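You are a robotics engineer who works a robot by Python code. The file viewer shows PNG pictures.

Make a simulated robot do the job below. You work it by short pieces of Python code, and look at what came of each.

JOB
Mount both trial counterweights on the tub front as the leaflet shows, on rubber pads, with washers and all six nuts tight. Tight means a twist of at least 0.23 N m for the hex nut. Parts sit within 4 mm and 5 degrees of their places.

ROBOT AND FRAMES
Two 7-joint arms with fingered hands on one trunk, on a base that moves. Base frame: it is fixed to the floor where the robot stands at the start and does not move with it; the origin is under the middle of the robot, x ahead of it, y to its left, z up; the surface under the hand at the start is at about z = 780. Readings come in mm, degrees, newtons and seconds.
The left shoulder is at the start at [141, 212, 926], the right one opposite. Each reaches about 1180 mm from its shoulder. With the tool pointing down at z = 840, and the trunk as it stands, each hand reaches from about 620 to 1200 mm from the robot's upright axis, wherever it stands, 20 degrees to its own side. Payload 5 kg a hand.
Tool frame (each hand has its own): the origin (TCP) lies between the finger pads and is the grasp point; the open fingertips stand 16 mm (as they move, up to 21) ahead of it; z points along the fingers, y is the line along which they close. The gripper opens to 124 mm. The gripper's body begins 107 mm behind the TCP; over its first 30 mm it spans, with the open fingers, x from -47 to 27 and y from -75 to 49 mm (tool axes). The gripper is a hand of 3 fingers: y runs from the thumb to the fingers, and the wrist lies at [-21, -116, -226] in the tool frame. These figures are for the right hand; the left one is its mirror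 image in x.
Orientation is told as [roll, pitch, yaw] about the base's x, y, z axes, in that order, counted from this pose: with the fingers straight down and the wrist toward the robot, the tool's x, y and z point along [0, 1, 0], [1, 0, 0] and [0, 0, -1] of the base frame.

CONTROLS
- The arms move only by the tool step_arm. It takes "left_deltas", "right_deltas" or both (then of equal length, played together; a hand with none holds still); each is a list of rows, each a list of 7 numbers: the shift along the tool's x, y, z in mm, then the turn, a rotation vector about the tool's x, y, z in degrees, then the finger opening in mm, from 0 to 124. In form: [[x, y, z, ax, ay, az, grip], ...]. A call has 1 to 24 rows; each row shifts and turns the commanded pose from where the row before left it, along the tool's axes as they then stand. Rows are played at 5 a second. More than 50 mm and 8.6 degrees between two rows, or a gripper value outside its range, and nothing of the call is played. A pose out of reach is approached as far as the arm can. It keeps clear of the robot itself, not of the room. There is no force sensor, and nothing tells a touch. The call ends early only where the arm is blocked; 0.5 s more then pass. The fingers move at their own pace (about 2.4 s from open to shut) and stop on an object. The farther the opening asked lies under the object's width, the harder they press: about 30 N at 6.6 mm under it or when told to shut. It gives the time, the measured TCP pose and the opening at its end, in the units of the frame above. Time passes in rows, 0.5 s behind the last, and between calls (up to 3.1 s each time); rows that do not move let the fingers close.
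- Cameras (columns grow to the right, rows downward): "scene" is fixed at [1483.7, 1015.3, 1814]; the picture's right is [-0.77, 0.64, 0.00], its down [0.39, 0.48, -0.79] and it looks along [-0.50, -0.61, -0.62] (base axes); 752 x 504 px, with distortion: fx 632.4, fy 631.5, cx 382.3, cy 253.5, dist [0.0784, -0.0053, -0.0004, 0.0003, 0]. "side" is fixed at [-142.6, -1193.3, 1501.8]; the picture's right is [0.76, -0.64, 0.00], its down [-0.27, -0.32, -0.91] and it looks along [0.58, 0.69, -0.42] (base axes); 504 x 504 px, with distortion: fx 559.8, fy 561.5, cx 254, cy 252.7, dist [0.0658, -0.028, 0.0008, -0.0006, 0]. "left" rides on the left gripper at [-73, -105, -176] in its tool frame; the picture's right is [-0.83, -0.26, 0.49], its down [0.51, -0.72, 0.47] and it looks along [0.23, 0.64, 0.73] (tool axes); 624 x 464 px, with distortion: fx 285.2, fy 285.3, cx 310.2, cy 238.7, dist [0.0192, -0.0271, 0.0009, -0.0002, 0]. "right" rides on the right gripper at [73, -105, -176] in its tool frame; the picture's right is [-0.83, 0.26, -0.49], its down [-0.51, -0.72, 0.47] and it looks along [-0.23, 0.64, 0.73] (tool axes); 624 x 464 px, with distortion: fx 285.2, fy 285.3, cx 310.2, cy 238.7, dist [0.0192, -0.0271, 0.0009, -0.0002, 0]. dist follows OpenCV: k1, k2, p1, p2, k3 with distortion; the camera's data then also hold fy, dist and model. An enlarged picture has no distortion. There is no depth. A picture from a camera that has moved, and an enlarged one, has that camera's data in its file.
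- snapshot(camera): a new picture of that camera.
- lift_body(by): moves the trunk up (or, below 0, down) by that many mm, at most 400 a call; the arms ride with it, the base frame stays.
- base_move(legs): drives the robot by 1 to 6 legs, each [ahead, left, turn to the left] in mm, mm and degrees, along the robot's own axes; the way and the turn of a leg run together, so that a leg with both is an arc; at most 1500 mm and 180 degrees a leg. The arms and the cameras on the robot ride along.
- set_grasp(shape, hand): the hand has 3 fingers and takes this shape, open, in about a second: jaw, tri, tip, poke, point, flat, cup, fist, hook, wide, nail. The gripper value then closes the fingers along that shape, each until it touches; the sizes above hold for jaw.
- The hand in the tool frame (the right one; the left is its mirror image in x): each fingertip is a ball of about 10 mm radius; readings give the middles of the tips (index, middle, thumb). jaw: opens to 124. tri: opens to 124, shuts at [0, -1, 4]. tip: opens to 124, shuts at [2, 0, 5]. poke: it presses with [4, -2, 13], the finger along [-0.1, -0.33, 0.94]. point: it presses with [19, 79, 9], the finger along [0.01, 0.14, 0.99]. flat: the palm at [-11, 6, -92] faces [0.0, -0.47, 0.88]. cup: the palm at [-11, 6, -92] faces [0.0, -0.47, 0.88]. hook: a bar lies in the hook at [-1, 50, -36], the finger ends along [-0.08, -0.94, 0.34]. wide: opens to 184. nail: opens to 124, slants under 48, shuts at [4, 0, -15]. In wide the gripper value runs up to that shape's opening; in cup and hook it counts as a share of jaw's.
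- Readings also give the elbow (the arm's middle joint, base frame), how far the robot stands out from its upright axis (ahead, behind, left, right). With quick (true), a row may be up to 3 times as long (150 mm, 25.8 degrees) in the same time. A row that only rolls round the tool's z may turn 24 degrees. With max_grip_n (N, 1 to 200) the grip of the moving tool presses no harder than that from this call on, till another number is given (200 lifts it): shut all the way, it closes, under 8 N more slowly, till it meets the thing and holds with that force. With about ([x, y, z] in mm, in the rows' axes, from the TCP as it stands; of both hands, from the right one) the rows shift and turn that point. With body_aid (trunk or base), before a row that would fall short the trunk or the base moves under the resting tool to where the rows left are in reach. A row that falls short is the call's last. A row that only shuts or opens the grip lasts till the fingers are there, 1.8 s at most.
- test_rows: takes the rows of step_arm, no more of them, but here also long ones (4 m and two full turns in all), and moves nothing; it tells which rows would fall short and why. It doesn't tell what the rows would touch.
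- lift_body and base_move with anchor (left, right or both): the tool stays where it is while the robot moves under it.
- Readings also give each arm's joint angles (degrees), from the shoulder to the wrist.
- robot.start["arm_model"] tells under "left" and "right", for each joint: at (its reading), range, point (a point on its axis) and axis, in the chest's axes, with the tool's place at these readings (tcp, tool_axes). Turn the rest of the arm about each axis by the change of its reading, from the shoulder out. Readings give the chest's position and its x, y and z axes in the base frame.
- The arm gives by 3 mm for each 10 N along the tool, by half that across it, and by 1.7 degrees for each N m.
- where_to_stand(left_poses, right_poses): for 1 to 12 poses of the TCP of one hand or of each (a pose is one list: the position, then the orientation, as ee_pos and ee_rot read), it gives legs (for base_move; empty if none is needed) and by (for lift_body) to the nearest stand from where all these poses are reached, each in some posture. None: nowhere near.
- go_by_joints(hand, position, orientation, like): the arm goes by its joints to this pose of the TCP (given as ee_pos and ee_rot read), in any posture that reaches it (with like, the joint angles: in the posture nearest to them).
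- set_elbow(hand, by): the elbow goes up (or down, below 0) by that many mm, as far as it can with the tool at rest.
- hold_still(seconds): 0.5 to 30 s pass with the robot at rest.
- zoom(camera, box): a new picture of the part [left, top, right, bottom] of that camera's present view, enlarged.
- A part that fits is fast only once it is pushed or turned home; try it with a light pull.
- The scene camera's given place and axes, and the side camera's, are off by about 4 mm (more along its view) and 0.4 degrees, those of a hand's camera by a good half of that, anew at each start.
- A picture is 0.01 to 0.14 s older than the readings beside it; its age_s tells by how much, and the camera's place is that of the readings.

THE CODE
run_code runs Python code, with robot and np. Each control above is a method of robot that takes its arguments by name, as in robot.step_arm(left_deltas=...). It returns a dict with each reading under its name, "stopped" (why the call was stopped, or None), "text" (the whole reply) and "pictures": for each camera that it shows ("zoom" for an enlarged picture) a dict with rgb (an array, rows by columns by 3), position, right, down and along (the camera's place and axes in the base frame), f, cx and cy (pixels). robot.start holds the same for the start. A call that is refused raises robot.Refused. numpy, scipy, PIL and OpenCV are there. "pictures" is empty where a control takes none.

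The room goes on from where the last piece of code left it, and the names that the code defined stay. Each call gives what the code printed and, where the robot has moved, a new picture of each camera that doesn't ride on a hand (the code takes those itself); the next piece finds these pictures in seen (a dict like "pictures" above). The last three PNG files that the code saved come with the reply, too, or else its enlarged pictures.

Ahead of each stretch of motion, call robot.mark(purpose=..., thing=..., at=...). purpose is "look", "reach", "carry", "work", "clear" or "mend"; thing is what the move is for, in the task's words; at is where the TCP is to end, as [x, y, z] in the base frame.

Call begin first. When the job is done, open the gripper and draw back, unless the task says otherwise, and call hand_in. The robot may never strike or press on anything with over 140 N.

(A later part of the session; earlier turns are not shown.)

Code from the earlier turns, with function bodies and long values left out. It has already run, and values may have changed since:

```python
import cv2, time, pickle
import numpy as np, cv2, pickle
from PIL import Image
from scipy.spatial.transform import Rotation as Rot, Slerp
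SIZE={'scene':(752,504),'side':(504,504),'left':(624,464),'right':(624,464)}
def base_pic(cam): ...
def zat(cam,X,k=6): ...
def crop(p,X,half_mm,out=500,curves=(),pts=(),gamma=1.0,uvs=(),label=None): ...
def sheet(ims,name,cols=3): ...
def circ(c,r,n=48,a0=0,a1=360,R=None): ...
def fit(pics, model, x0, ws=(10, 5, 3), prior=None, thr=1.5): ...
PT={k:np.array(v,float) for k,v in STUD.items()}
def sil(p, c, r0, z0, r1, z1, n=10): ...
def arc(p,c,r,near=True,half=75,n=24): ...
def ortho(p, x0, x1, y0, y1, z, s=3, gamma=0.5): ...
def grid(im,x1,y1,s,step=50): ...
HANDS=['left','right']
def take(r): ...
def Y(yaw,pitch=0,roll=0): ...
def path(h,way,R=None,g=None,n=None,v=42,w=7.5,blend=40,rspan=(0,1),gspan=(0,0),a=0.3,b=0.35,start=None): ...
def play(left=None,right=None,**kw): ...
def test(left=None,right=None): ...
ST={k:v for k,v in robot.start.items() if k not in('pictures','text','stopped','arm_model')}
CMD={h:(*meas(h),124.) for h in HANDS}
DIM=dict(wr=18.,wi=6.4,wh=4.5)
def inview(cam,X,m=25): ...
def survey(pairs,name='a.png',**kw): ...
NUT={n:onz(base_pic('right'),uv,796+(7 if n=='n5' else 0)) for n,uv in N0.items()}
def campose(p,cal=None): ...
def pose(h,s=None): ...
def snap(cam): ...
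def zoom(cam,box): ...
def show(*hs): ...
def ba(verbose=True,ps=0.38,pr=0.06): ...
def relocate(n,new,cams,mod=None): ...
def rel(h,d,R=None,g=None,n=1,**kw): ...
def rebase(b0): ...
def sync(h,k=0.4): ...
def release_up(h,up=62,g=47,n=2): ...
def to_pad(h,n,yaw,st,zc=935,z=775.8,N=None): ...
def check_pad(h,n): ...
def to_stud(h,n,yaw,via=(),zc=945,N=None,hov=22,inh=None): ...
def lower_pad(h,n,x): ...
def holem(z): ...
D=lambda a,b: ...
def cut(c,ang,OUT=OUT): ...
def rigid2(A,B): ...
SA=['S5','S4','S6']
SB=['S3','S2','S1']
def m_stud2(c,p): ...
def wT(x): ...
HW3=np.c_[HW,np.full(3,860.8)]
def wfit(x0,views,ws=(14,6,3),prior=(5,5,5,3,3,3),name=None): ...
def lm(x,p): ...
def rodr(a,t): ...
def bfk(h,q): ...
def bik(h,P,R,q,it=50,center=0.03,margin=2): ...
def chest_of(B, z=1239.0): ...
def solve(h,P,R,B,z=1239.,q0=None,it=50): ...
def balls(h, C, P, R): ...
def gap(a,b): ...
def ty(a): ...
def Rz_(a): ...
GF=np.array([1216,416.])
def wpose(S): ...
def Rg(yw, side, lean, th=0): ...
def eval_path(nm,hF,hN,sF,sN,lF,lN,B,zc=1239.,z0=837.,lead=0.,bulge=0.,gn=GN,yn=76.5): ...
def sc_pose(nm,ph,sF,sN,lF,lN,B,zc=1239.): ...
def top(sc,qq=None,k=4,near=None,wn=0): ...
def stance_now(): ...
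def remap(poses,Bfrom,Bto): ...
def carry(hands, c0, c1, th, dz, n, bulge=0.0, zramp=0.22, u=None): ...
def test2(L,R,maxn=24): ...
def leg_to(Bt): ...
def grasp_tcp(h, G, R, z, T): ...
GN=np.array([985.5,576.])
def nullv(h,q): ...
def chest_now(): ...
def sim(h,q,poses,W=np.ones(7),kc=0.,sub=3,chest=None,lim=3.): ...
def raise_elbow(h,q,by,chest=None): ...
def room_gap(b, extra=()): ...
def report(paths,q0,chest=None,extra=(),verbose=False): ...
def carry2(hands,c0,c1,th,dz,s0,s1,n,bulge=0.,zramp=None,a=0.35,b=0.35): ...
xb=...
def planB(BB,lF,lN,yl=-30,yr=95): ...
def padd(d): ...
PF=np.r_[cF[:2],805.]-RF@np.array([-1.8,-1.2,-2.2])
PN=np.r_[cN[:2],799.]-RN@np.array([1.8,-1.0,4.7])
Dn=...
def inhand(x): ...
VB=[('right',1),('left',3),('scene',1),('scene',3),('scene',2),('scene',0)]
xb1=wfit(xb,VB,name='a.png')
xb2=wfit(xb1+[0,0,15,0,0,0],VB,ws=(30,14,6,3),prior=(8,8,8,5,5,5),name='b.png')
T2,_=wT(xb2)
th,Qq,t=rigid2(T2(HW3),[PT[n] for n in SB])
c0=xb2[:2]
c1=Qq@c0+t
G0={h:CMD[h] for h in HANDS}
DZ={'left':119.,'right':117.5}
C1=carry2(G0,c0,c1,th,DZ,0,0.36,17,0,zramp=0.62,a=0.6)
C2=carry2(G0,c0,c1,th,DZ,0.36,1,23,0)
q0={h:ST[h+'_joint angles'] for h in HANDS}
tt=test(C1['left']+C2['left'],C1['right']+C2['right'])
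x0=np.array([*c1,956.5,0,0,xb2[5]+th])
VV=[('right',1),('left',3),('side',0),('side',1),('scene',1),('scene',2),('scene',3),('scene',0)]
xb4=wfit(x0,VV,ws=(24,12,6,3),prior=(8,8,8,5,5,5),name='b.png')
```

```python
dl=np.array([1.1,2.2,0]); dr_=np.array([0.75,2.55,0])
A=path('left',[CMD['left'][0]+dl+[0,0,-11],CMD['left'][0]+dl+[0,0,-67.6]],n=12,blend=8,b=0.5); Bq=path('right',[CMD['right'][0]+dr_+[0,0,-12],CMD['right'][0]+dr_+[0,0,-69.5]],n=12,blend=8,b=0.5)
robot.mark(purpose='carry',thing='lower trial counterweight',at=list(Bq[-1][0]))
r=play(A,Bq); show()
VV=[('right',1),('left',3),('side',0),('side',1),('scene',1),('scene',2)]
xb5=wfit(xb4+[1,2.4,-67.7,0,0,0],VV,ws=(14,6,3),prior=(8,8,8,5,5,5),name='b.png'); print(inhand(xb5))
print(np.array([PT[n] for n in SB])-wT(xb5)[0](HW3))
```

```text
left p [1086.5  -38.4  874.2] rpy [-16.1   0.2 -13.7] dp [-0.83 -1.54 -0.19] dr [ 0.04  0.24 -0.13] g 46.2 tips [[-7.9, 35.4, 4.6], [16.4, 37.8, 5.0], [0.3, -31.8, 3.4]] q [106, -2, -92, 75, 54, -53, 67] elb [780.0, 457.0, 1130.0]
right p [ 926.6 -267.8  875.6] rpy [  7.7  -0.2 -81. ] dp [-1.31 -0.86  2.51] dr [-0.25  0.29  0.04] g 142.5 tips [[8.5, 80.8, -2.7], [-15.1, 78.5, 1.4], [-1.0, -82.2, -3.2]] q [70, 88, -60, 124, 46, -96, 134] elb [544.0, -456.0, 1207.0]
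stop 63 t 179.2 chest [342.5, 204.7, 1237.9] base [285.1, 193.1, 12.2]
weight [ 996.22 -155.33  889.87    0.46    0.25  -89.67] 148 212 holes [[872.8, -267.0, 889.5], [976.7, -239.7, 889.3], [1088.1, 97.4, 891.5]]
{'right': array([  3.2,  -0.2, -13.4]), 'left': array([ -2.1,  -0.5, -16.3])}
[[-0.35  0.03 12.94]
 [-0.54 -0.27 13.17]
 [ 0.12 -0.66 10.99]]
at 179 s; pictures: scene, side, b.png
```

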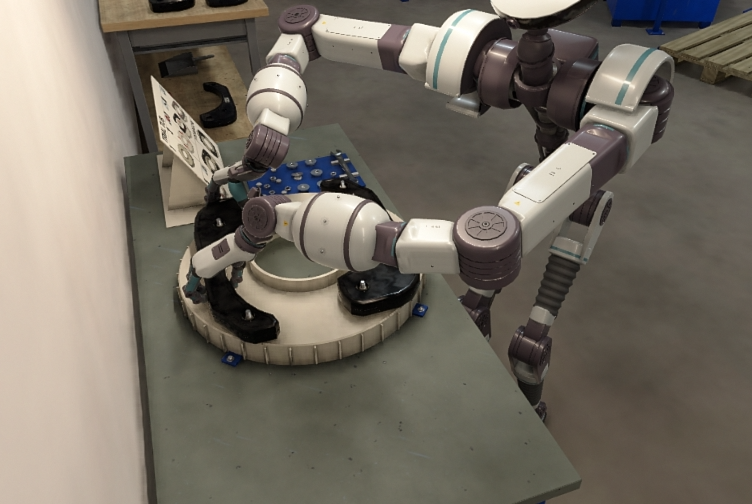

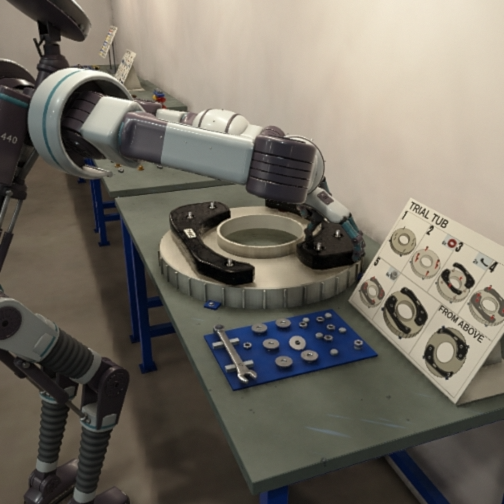

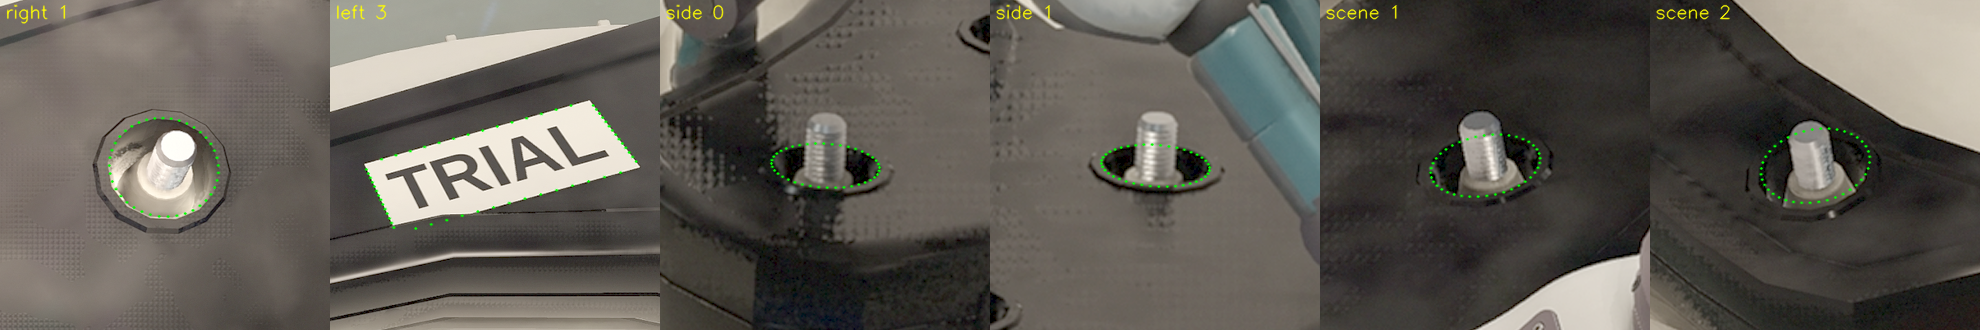

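```python
robot.mark(purpose='clear',thing='lower trial counterweight',at=list(CMD['right'][0]+[0,0,90]))
A=rel('left',[0,0,-1.0]); Bq=rel('right',[0,0,1.0])
A+=[(A[-1][0],A[-1][1],66.)]*2; Bq+=[(Bq[-1][0],Bq[-1][1],154.)]*2
r=play(A,Bq); show()
STUDS=['S1','S2','S3','S4','S5','S6']
B=np.array([(u,v,hd) for u in(80,120,160,200,240) for v in range(200,651,50) for hd in(-50,-35,-20,-5,10)],float)
yaws=np.arange(-170,171,20)
def yaw_ok(h,X,B,zc=1239.,yaws=yaws):
    OK=[]
    for yw in yaws:
        R=Y(yw-20); P=np.array(X,float); q,e,C,m=solve(h,P,R,B,zc,it=30)
        OK.append((e<2)&(m.min(1)>4)&(q[:,3]>25))
    return np.array(OK).T
def span(ok):
    best=0;run=0
    for o in ok:
        run=run+1 if o else 0; best=max(best,run)
    return (best-1)*20
t0=time.time(); YR={}
for zc in(1239.,1340.):
    SP=np.array([[span(o) for o in yaw_ok('right',[*PT[n][:2],890],B,zc)] for n in STUDS]).T
    M=np.array([[span(o) for o in yaw_ok('right',X,B,zc,np.arange(-90,91,20))] for X in([*NUT['n5'][:2],790],[*NUT['n6'][:2],783],[*PT['w5'][:2],790],[*NUT['n1'][:2],783])]).T
    sc=np.where(M.min(1)>=80,SP.min(1)+0.2*SP.mean(1),-1)
    for i in np.argsort(-sc)[:6]: print(zc,B[i],SP[i],M[i])
print(time.time()-t0)
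```

```text
left p [1086.3  -37.4  872.7] rpy [-16.2   0.1 -13.8] dp [-0.98 -0.56 -0.68] dr [-0.12  0.13 -0.24] g 65.6 tips [[-8.7, 42.2, 4.9], [15.5, 41.5, 4.9], [-0.1, -43.8, 2.9]] q [106, -3, -92, 74, 54, -52, 67] elb [780.0, 455.0, 1130.0]
right p [ 927.1 -267.1  873.7] rpy [  8.1   0.1 -81.1] dp [-0.85 -0.14 -0.35] dr [ 0.13 -0.04  0.01] g 154.2 tips [[7.7, 85.3, -6.4], [-14.9, 86.9, -6.3], [-0.5, -87.3, -7.2]] q [70, 88, -60, 123, 46, -95, 134] elb [546.0, -456.0, 1204.0]
stop 64 t 181.9 chest [338.8, 205.1, 1239.1] base [285.2, 193.1, 12.2]
1239.0 [120. 400. -20.] [200 220 280 220 240 220] [160 180 180 180]
1239.0 [160. 500. -35.] [200 200 280 200 220 260] [120 180 180 180]
1239.0 [160. 450. -35.] [200 200 260 200 220 260] [140 180 180 180]
1239.0 [ 80. 450. -20.] [180 200 260 240 240 240] [120 180 180 180]
1239.0 [ 80. 550. -20.] [200 180 220 240 240 260] [100 180 160 140]
1239.0 [160. 400. -35.] [180 220 280 200 220 240] [160 180 180 180]
1340.0 [ 80. 450.  10.] [260 240 300 200 240 260] [120 180 160 120]
1340.0 [120. 500.  -5.] [240 220 300 200 240 280] [120 140 120 180]
1340.0 [160. 550. -20.] [240 220 300 200 240 280] [100 180 160 160]
1340.0 [ 80. 400.  10.] [220 240 300 200 240 260] [120 180 160 120]
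1340.0 [ 80. 300.  10.] [220 280 280 200 220 260] [120 180 180 120]
1340.0 [160. 600. -20.] [240 200 260 200 240 300] [ 80 180 120 140]
49.28166127204895
at 182 s; pictures: scene, side
```

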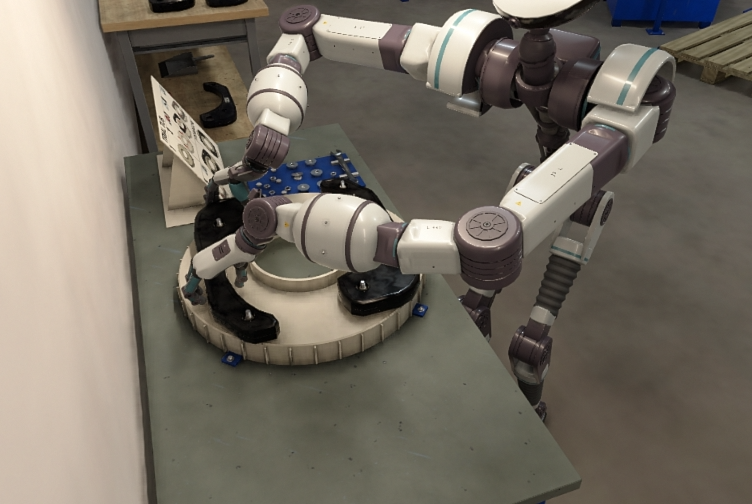

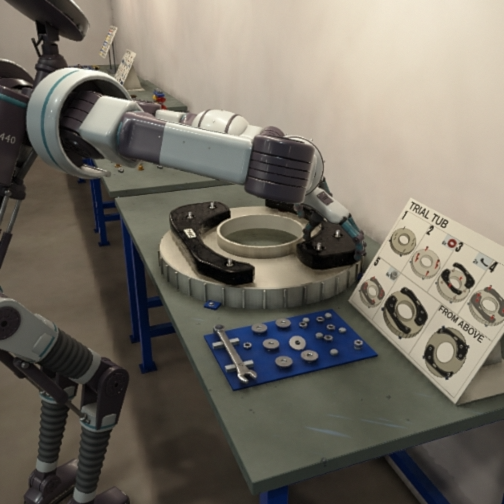

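```python
A=path('left',[CMD['left'][0]+[0,0,92]],Y(-14),n=7,rspan=(0.5,1)); Bq=path('right',[CMD['right'][0]+[0,0,80]],Y(-75),n=7,rspan=(0.5,1))
r=play(A,Bq)
r=take(robot.set_grasp(shape='nail',hand='right')); CMD['right']=(CMD['right'][0],CMD['right'][1],124.)
robot.mark(purpose='reach',thing='washer',at=[645,-373,790])
r=take(robot.base_move(legs=[leg_to([120,405,-19.])]))
for h in HANDS: sync(h,1.0)
show(); print(stance_now())
VV=[('side',0),('side',1),('side',2),('side',3),('scene',0),('scene',1),('scene',2),('scene',3)]
xb6=wfit(np.array([996,-155.6,889,0,0,-89.75]),VV,ws=(8,4,3),name='b.png'); print(np.array([PT[n] for n in SB])-wT(xb6)[0](HW3))
xa6=wfit(np.array([724.2,64.3,889,0,0,89.9]),VV,ws=(8,4,3),name='a.png'); print(np.array([PT[n] for n in SA])-wT(xa6)[0](HW3))
```

```text
left p [ 818.5 -266.3  966.1] rpy [ -0.1  -0.  -44.8] dp [0. 0. 0.] dr [ 0. -0. -0.] g 65.6 tips [[-8.7, 42.2, 4.9], [15.5, 41.5, 4.9], [-0.1, -43.8, 2.9]] q [117, -8, -94, 73, 58, -67, 63] elb [794.0, 268.0, 1222.0]
right p [ 563.6 -382.   955.1] rpy [   0.1   -0.1 -106.1] dp [0. 0. 0.] dr [-0.  0. -0.] g 118.2 tips [[0.2, 71.2, 3.0], [-12.9, -4.4, -56.8], [-0.8, -72.3, 2.0]] q [75, 88, -53, 123, 54, -105, 118] elb [141.0, -349.0, 1213.0]
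stop 67 t 187.0 chest [300.4, 324.9, 1238.2] base [247.1, 341.8, -18.9]
[118.13 404.89 -18.83]
weight [ 996.46 -155.71  889.12    0.05    0.13  -89.78] 199 258 holes [[872.8, -267.2, 889.3], [976.7, -240.0, 889.1], [1088.8, 96.9, 889.2]]
[[-0.36  0.16 13.17]
 [-0.61  0.07 13.37]
 [-0.62 -0.1  13.31]]
weight [724.48  65.   889.1   -0.17  -0.37  89.96] 249 314 holes [[848.6, 175.9, 889.6], [744.6, 149.2, 889.0], [631.0, -187.2, 889.3]]
[[-0.74 -0.09 12.89]
 [-0.53 -0.49 13.48]
 [ 1.21 -0.68 13.22]]
at 187 s; pictures: scene, side, b.png, a.png
```

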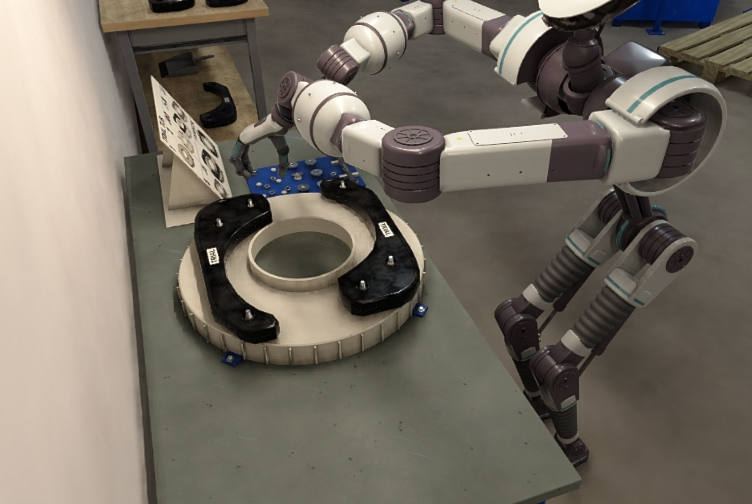

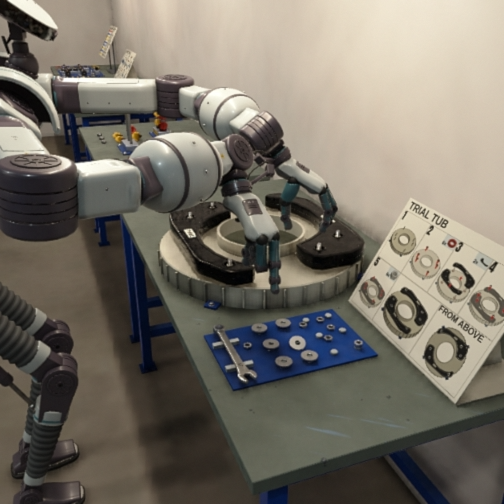

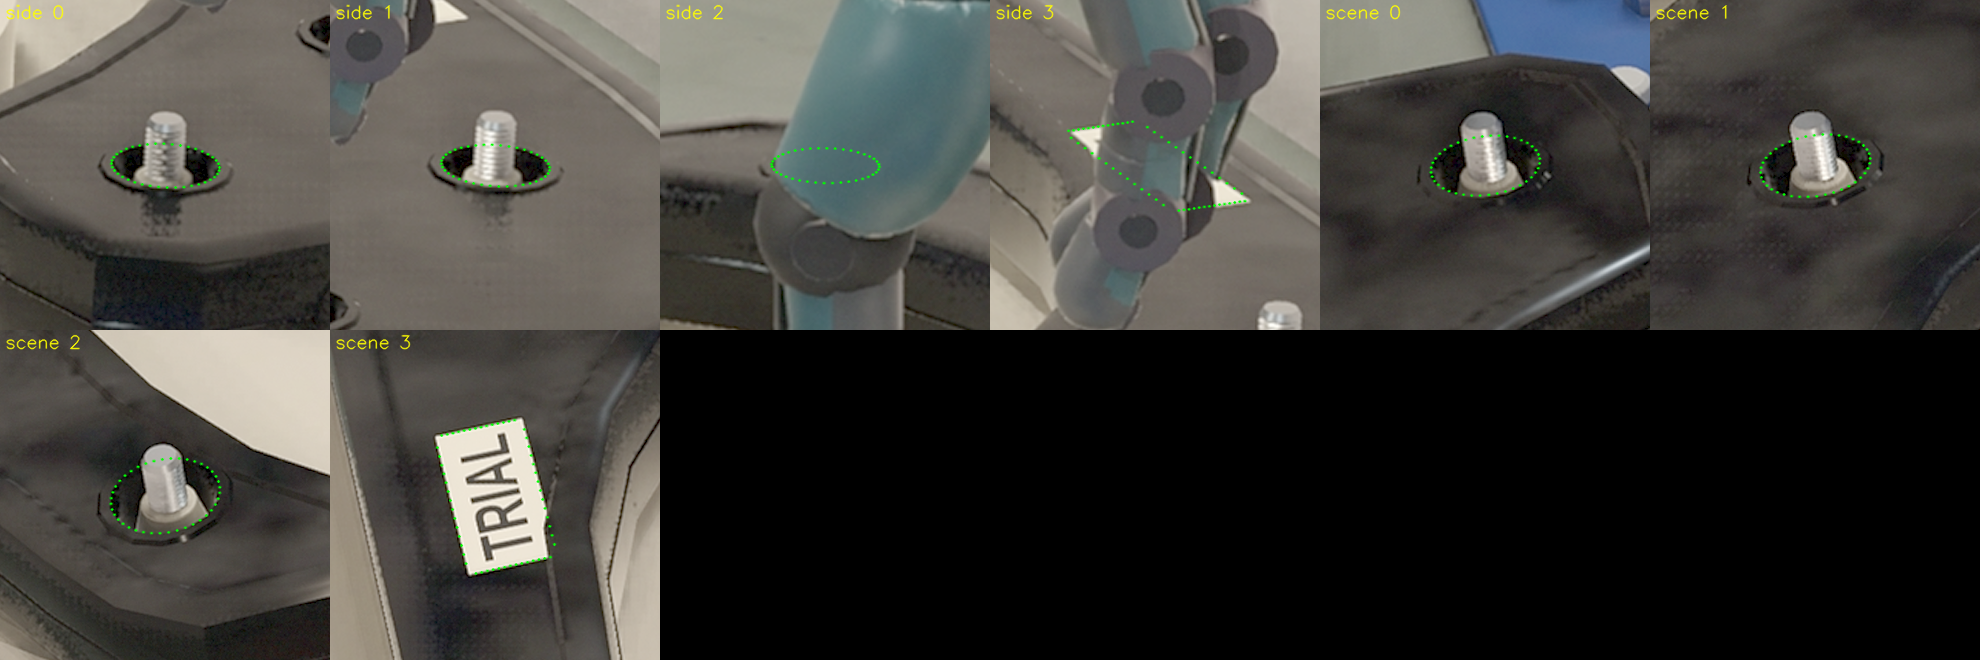

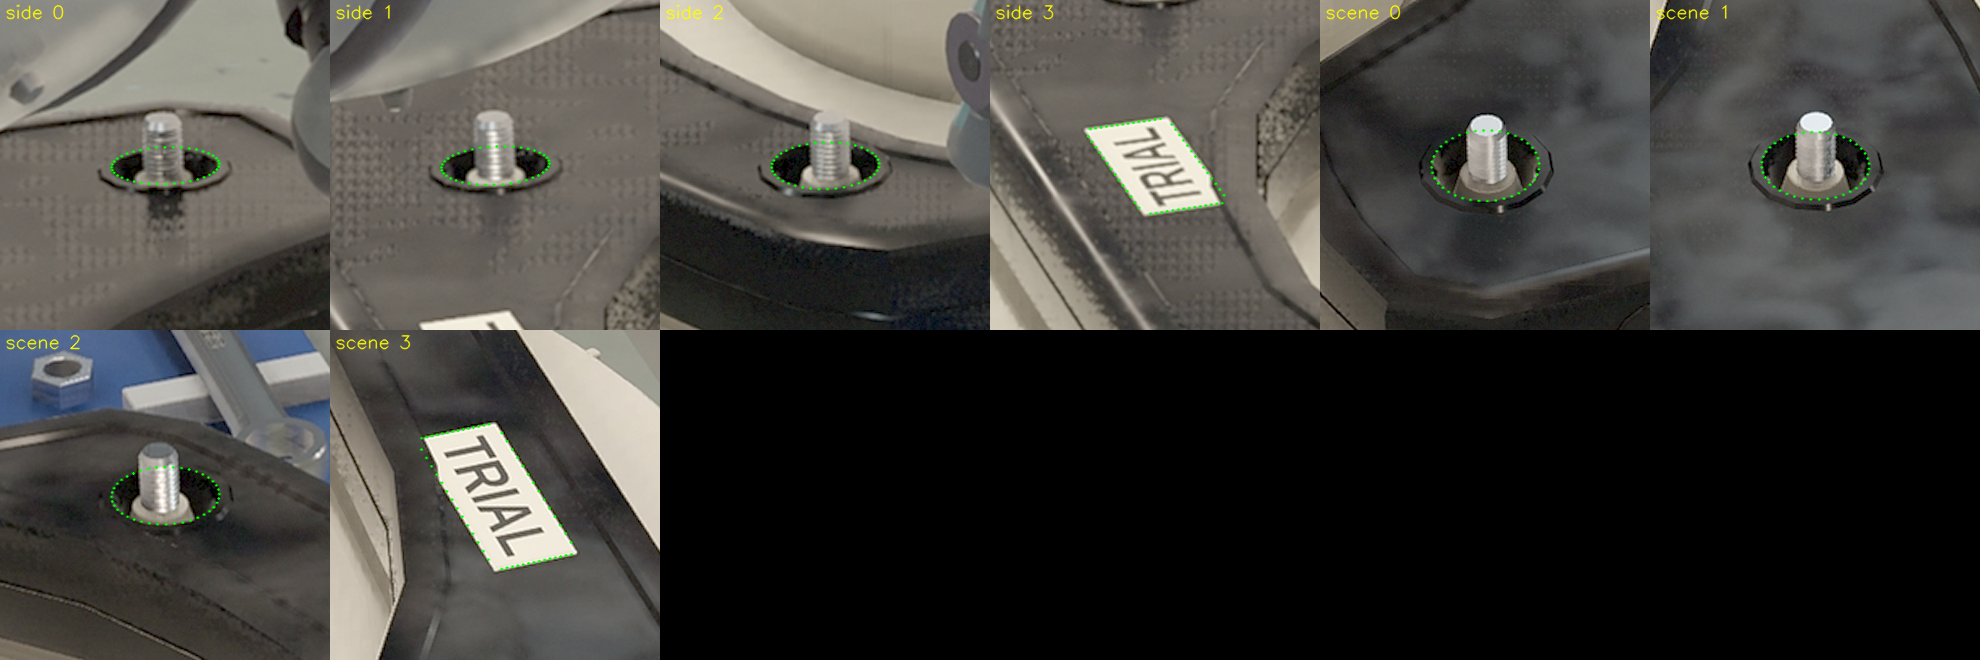

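```python
lib=r'''
def hexa(c,ang,af=17.,Q=np.eye(3),n=6,m=0.18):
    out=[]; r=af/2/np.cos(np.pi/6)
    for k in range(6):
        a,b=[np.array([r*np.cos(t),r*np.sin(t),0]) for t in np.radians([ang-30+60*k,ang+30+60*k])]
        P=(a+np.linspace(m,1-m,n)[:,None]*(b-a))@Q.T; out.append((np.asarray(c)+P,np.tile((a+b)@Q.T,(n,1))))
    return out
def tiltQ(a,b): return Rot.from_rotvec(np.radians([a,b,0])).as_matrix()
def m_nut(x,p,bottom=False):
    c=np.array(x[:3]); Q=tiltQ(x[4],x[5]); out=[(circ(c-Q[:,2]*0.25,NUTR,30,R=Q),'gray',0)]
    o,_=campose(p)
    for P,N in hexa(c-Q[:,2]*0.3,x[3],16.9,Q): out.append((P,'gray',0,N))
    if bottom:
        for P,N in hexa(c-Q[:,2]*7.8,x[3],16.9,Q):
            if N[0]@(o-c)/np.linalg.norm(N[0])/np.linalg.norm(o-c)>0.15: out.append((P,'gray',0,N))
    return out
NUTR=5.2
def m_wash6(x,p):
    c=np.array(x[:3]); Q=tiltQ(x[3],x[4]); return [(circ(c,DIM['wr'],72,R=Q),'gray',0),(circ(c,DIM['wi'],30,R=Q),'gray',0)]
def zsel(c,X,half):
    p=base_pic(c); o,Rc=campose(p); d=(np.asarray(X)-o)@Rc[:,2]; return zat(c,X,float(np.clip(SIZE[c][1]/(2*half*p['f']/d),1,6)))
def multifit(model,x0,cams,prior,half=28,ws=(12,6,3),out=330,gamma=.7,label=''):
    cams=[c for c in cams if inview(c,x0[:3],0)]; ps=[zsel(c,x0[:3],half+8) for c in cams]
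    x,info=fit(ps,model,x0,ws=ws,prior=prior); info['ps']=ps
    return x,info,[crop(p,x[:3],half,out,curves=[m[0] for m in model(x,p)],gamma=gamma,label=label+' '+p['cam']) for p in ps]
'''
open('lib9.py','w').write(lib); exec(lib)
survey([(c,n) for c in HANDS for n in ['w1','w2','w3','w4','w5']]+[('left','S2'),('left','S3')],name='a.png')
ba()
im=ortho(base_pic('side'),400,800,-620,-240,795,3,0.8)
pz=zoom('side',[195,290,385,400]); im=ortho(pz,400,800,-620,-240,795,3,0.8); Image.fromarray(grid(im,800,-240,3)).save('b.png')
sheet([base_pic('left')['rgb'],base_pic('right')['rgb']],'c.png')
```

```text
left w1 0.98 [-0.24 -0.79] | right w1 1.0 [ 0.08 -0.37] | right w2 0.9 [-0.36 -0.17] | right w3 1.0 [-0.17 -0.03] | right w4 0.99 [0.1 0.2] | right w5 1.0 [0.01 0.27] | left S2 0.0 [0. 0.] | left S3 0.74 [0.77 0.17] | 
scene [ 2.75  2.76  0.03  0.04 -0.1   0.05] +- [0.93 0.86 0.97 0.03 0.03 0.03]
side [-0.89  1.74  4.86  0.25  0.27  0.13] +- [0.92 0.99 1.   0.03 0.03 0.03]
left [-0.46 -0.16  0.76  0.05  0.12 -0.1 ] +- [0.37 0.36 0.43 0.04 0.05 0.03]
right [ 0.12 -1.38 -2.99 -0.05 -0.   -0.21] +- [0.53 0.49 0.5  0.06 0.07 0.05]
rms 0.21 n 89 groups {'pad': 789.33, 'stud': 902.54, 'wash': 799.39} big []
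at 187 s; pictures: a.png, b.png, c.png
```

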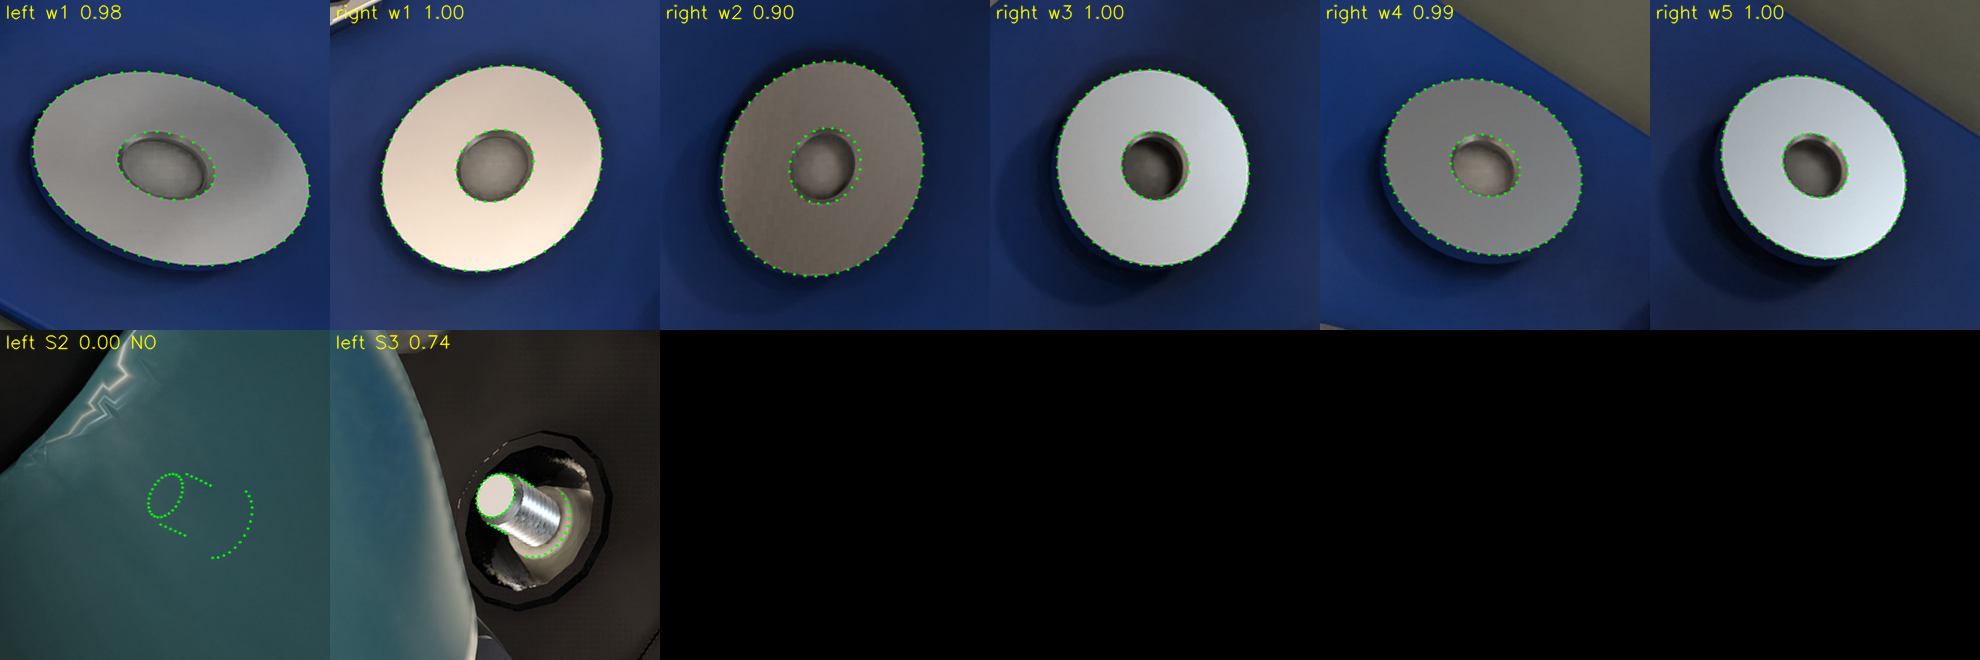

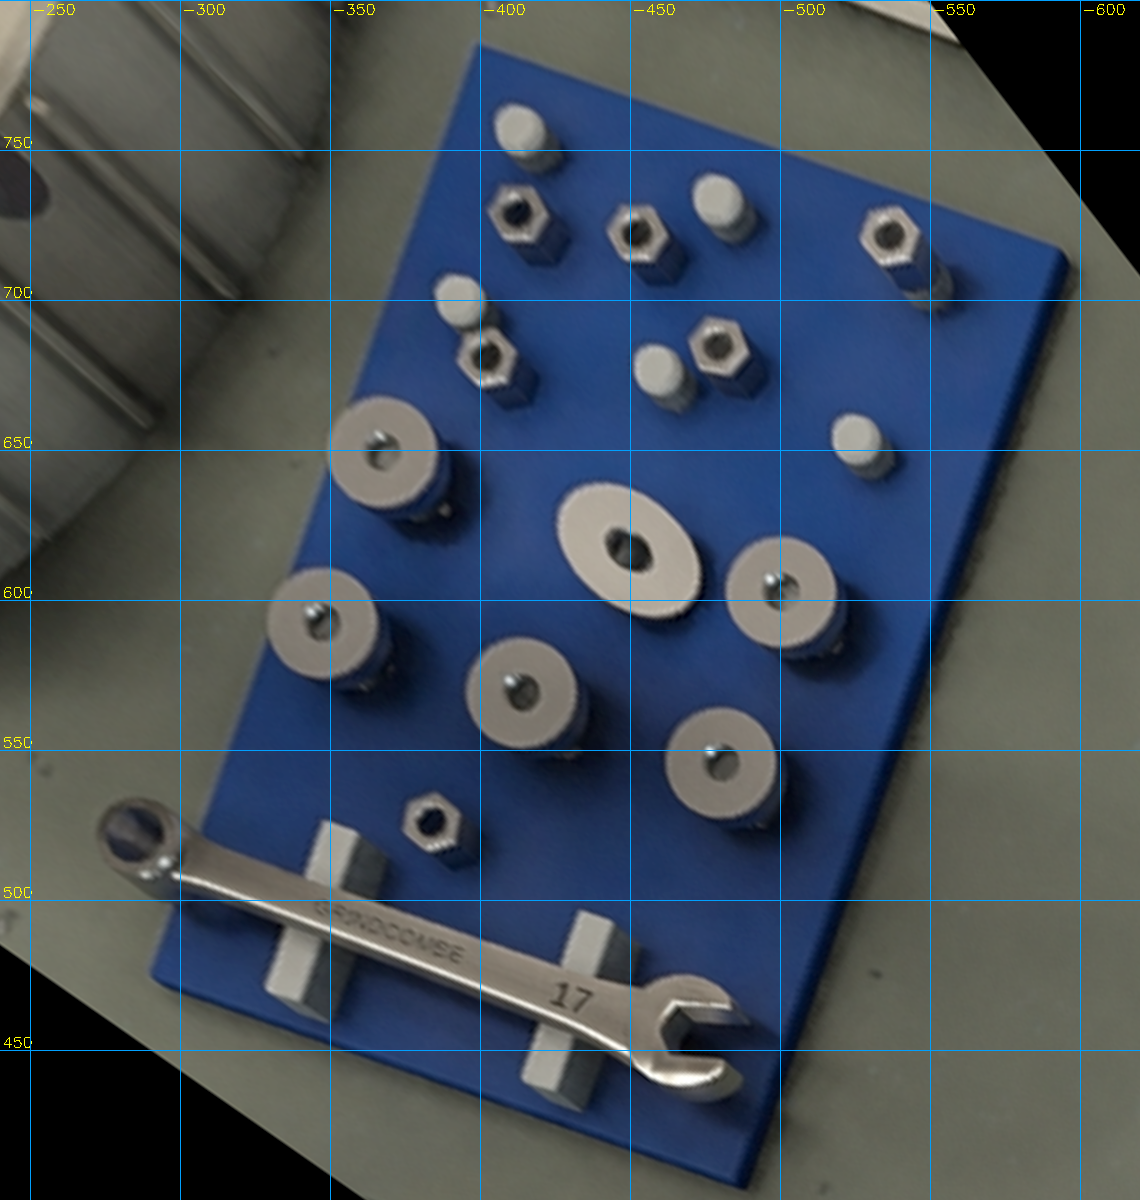

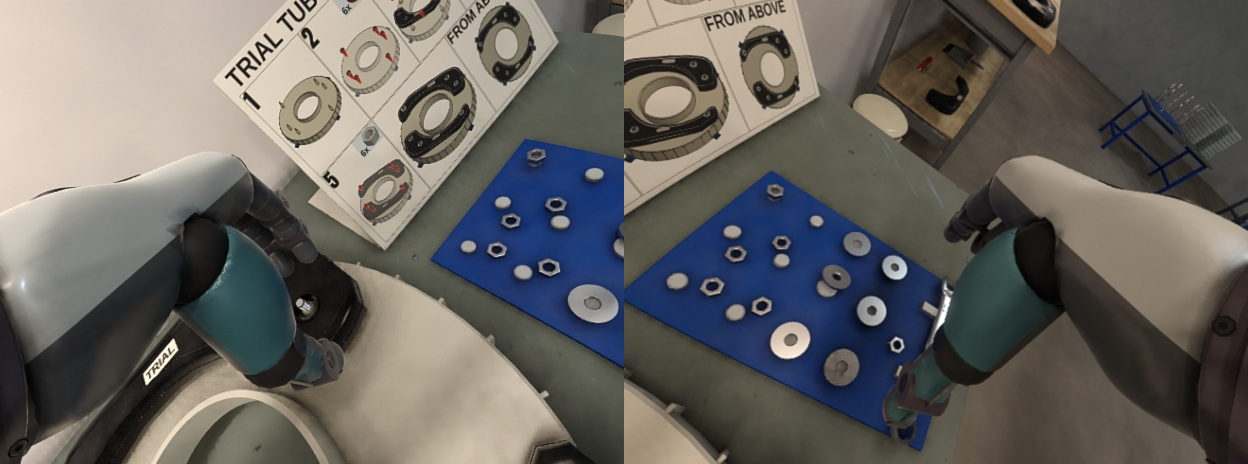

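```python
NG={'n1':(728,-413),'n2':(721,-453),'n3':(680,-403),'n4':(683,-480),'n5':(712,-548),'n6':(525,-385)}
ims=[];NX={}
for n,g in NG.items():
    z=803.3 if n=='n5' else 795.6; best=None
    ps=[zsel(c,[*g,z],22) for c in ['right','left','side'] if inview(c,[*g,z],5)]
    for a0 in(0,20,40):
        x,info=fit(ps,m_nut,[*g,z,a0,0,0],ws=(16,8,4,3),prior=[3,3,2,30,.2,.2])
        if best is None or info['inl']>best[1]['inl']: best=(x,info)
    x,info=best; NX[n]=x; print(n,x,info['inl'],info['n']); ims+=[crop(p,x[:3],16,330,curves=[m[0] for m in m_nut(x,p,True)],gamma=.7,label=n+p['cam']) for p in ps]
x,info,im=multifit(m_wash6,np.array([615,-451,798,15,-15.]),['right','side','scene'],[4,4,3,15,15],ws=(24,12,6,3)); print(x,info['inl'],info['n']); XW6=x; ims+=im
sheet(ims,'a.png',6)
KG={'k1':(756,-414),'k2':(733,-479),'k3':(700,-394),'k4':(676,-460),'k5':(653,-526)}
def m_puck2(x,p):
    c=np.array(x[:3]); P,N=arc(p,c-[0,0,1.2],x[3],False,88); out=[(P,'blue',1,N)]
    if p['cam'] in('side',): P,N=arc(p,c-[0,0,x[4]],x[3],True,70); out.append((P,'gray',-1,N))
    return out+[(A_,'blue',1,B_) for A_,B_ in sil(p,c,x[3],c[2]-5,x[3],c[2]-1.5,4)]
ims=[];KX={}
for n,g in KG.items():
    x,info,im=multifit(m_puck2,np.array([*g,795,8,7.]),['right','left','side'],[3,3,2,1,2],half=15); KX[n]=x; print(n,x,info['inl'],info['n']); ims+=im
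sheet(ims,'b.png',6)
```

```text
n1 [ 728.79 -413.37  795.54   -0.32   -0.13   -0.04] 184 204
n2 [ 722.11 -453.01  795.62   -0.85   -0.53   -0.03] 195 204
n3 [ 680.77 -402.92  795.53   12.68   -0.06   -0.07] 165 204
n4 [ 684.43 -480.08  795.56   -9.91   -0.28   -0.02] 190 204
n5 [ 711.31 -544.59  803.58   10.78   -1.     -0.05] 187 204
n6 [ 525.71 -384.59  795.74   19.5     0.05   -0.05] 104 138
[ 613.84 -452.74  797.52   19.17  -10.13] 276 304
k1 [ 757.68 -412.49  795.19    7.95    5.86] 113 125
k2 [ 734.51 -478.41  795.36    7.96    6.04] 117 125
k3 [ 701.07 -392.48  795.49    7.96    6.91] 108 120
k4 [ 677.94 -458.53  795.29    7.98    6.1 ] 125 125
k5 [ 654.83 -524.49  795.39    7.94    6.24] 121 125
at 187 s; pictures: a.png, b.png
```

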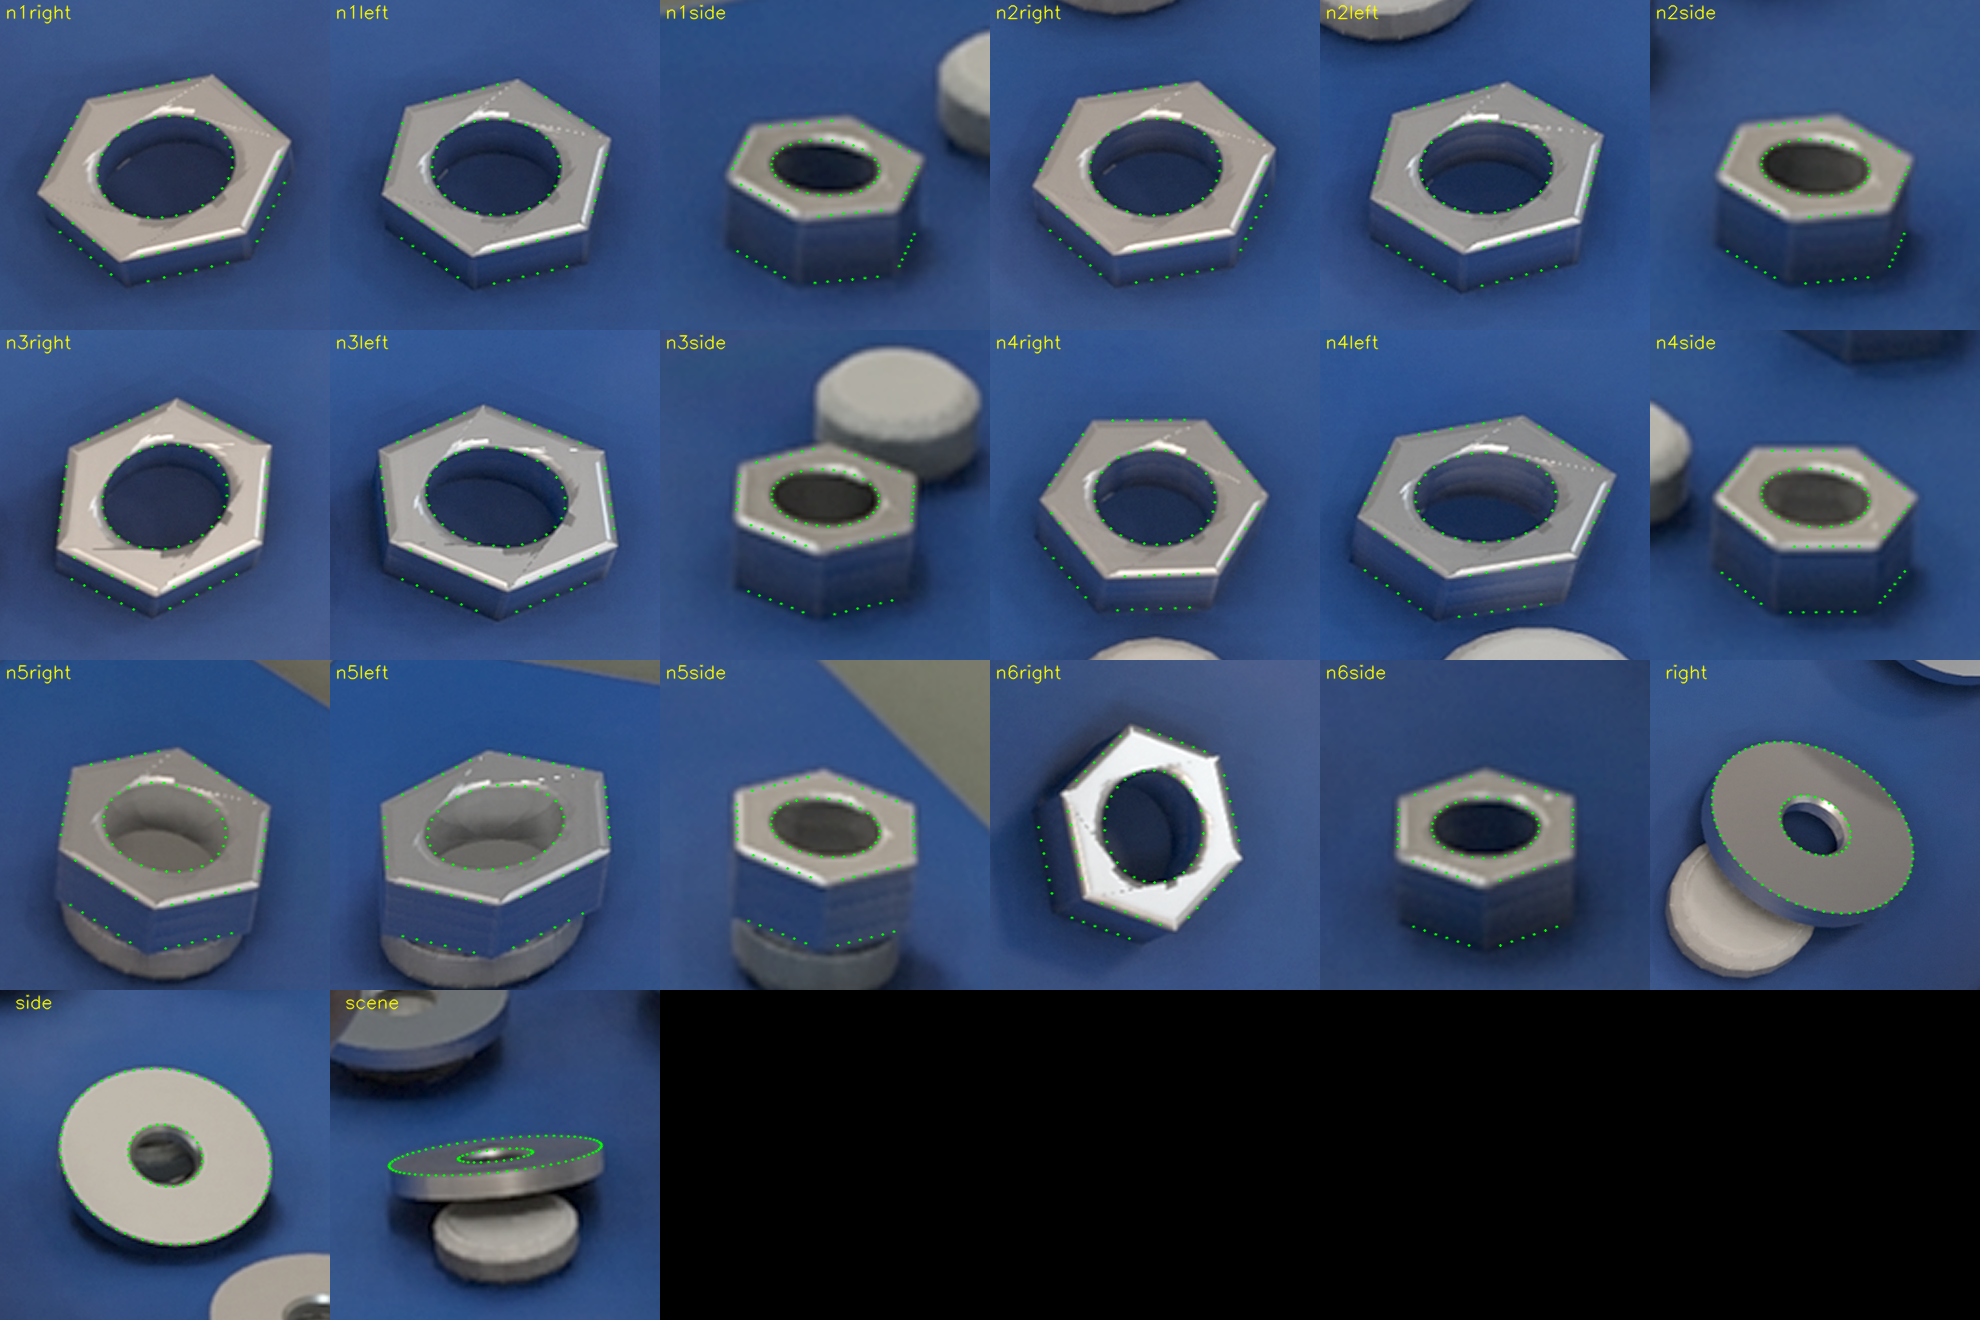

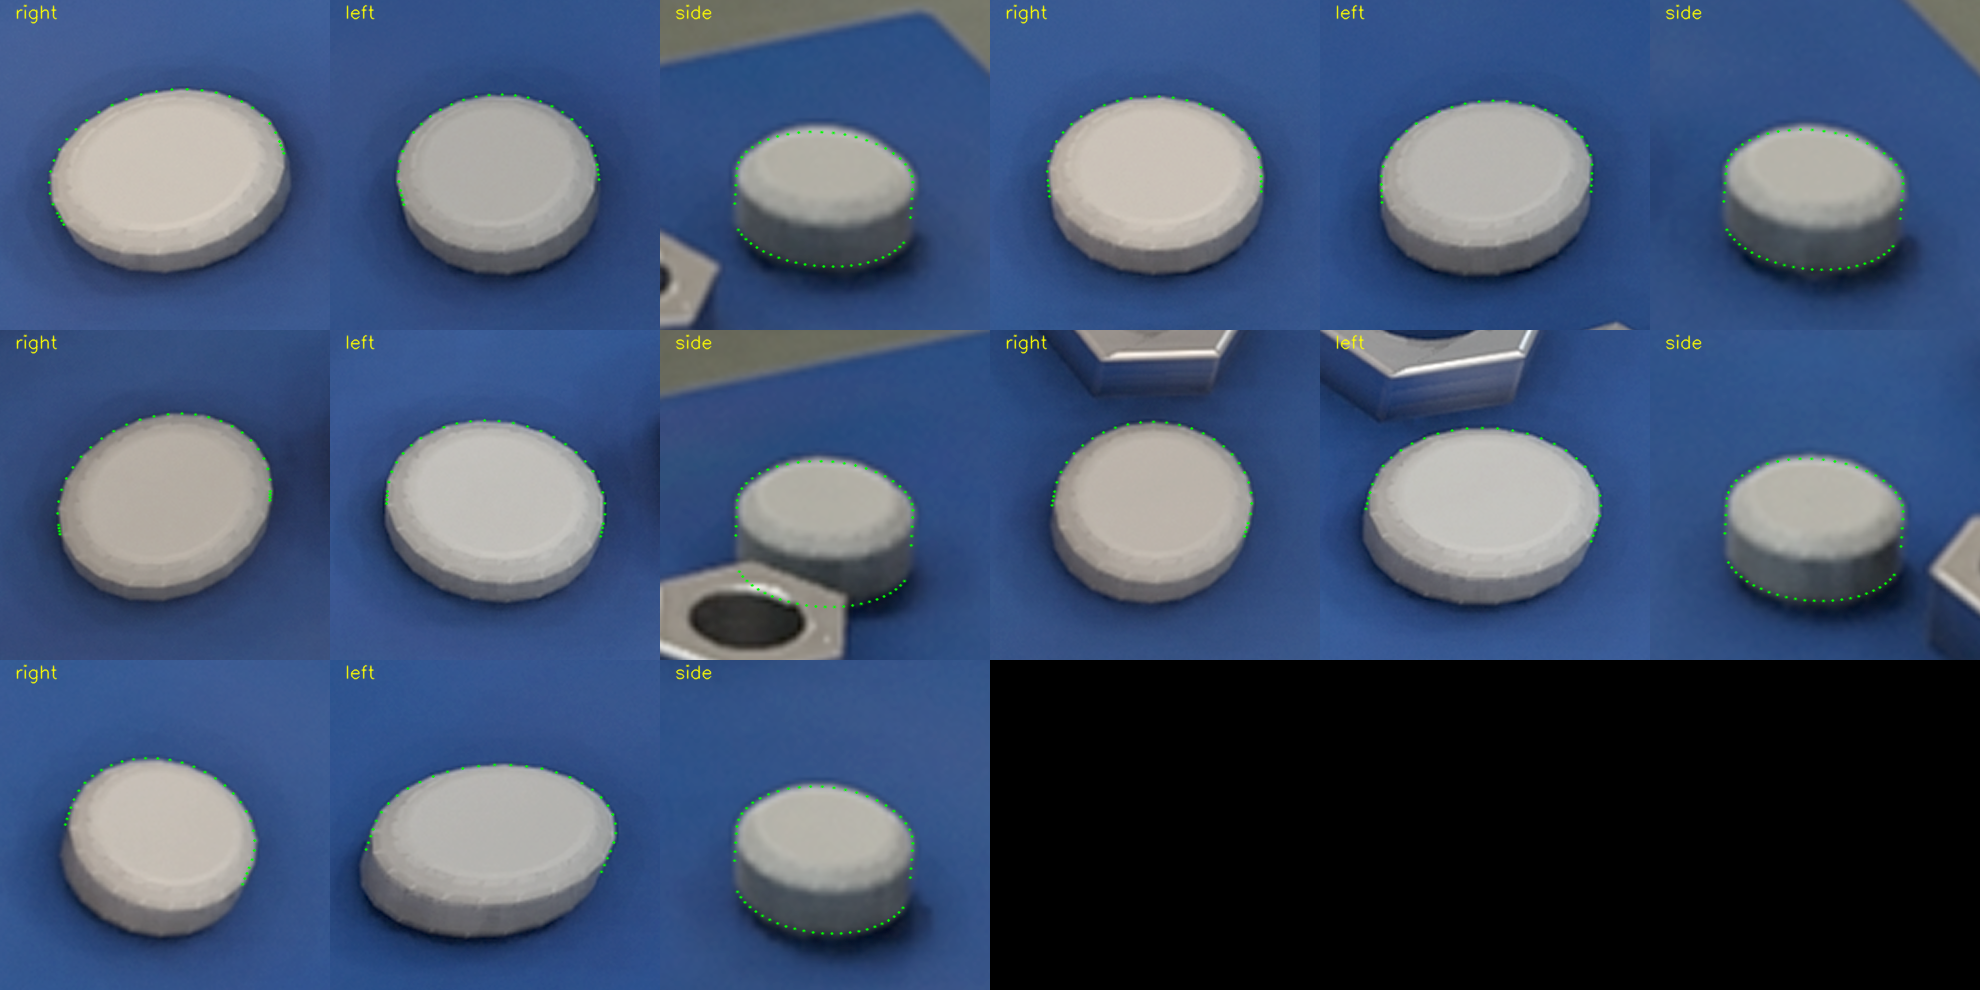

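```python
a=snap('scene'); b=snap('side')
Image.fromarray(np.asarray(a['rgb']).astype(np.uint8)).resize((1504,1008),Image.BICUBIC).save('a.png')
Image.fromarray(np.asarray(b['rgb']).astype(np.uint8)).resize((1008,1008),Image.BICUBIC).save('b.png')
z=zat('scene',[860,-560,900],3)
Image.fromarray(np.asarray(z['rgb']).astype(np.uint8)).save('c.png')
```

```text
at 187 s; pictures: a.png, b.png, c.png
```

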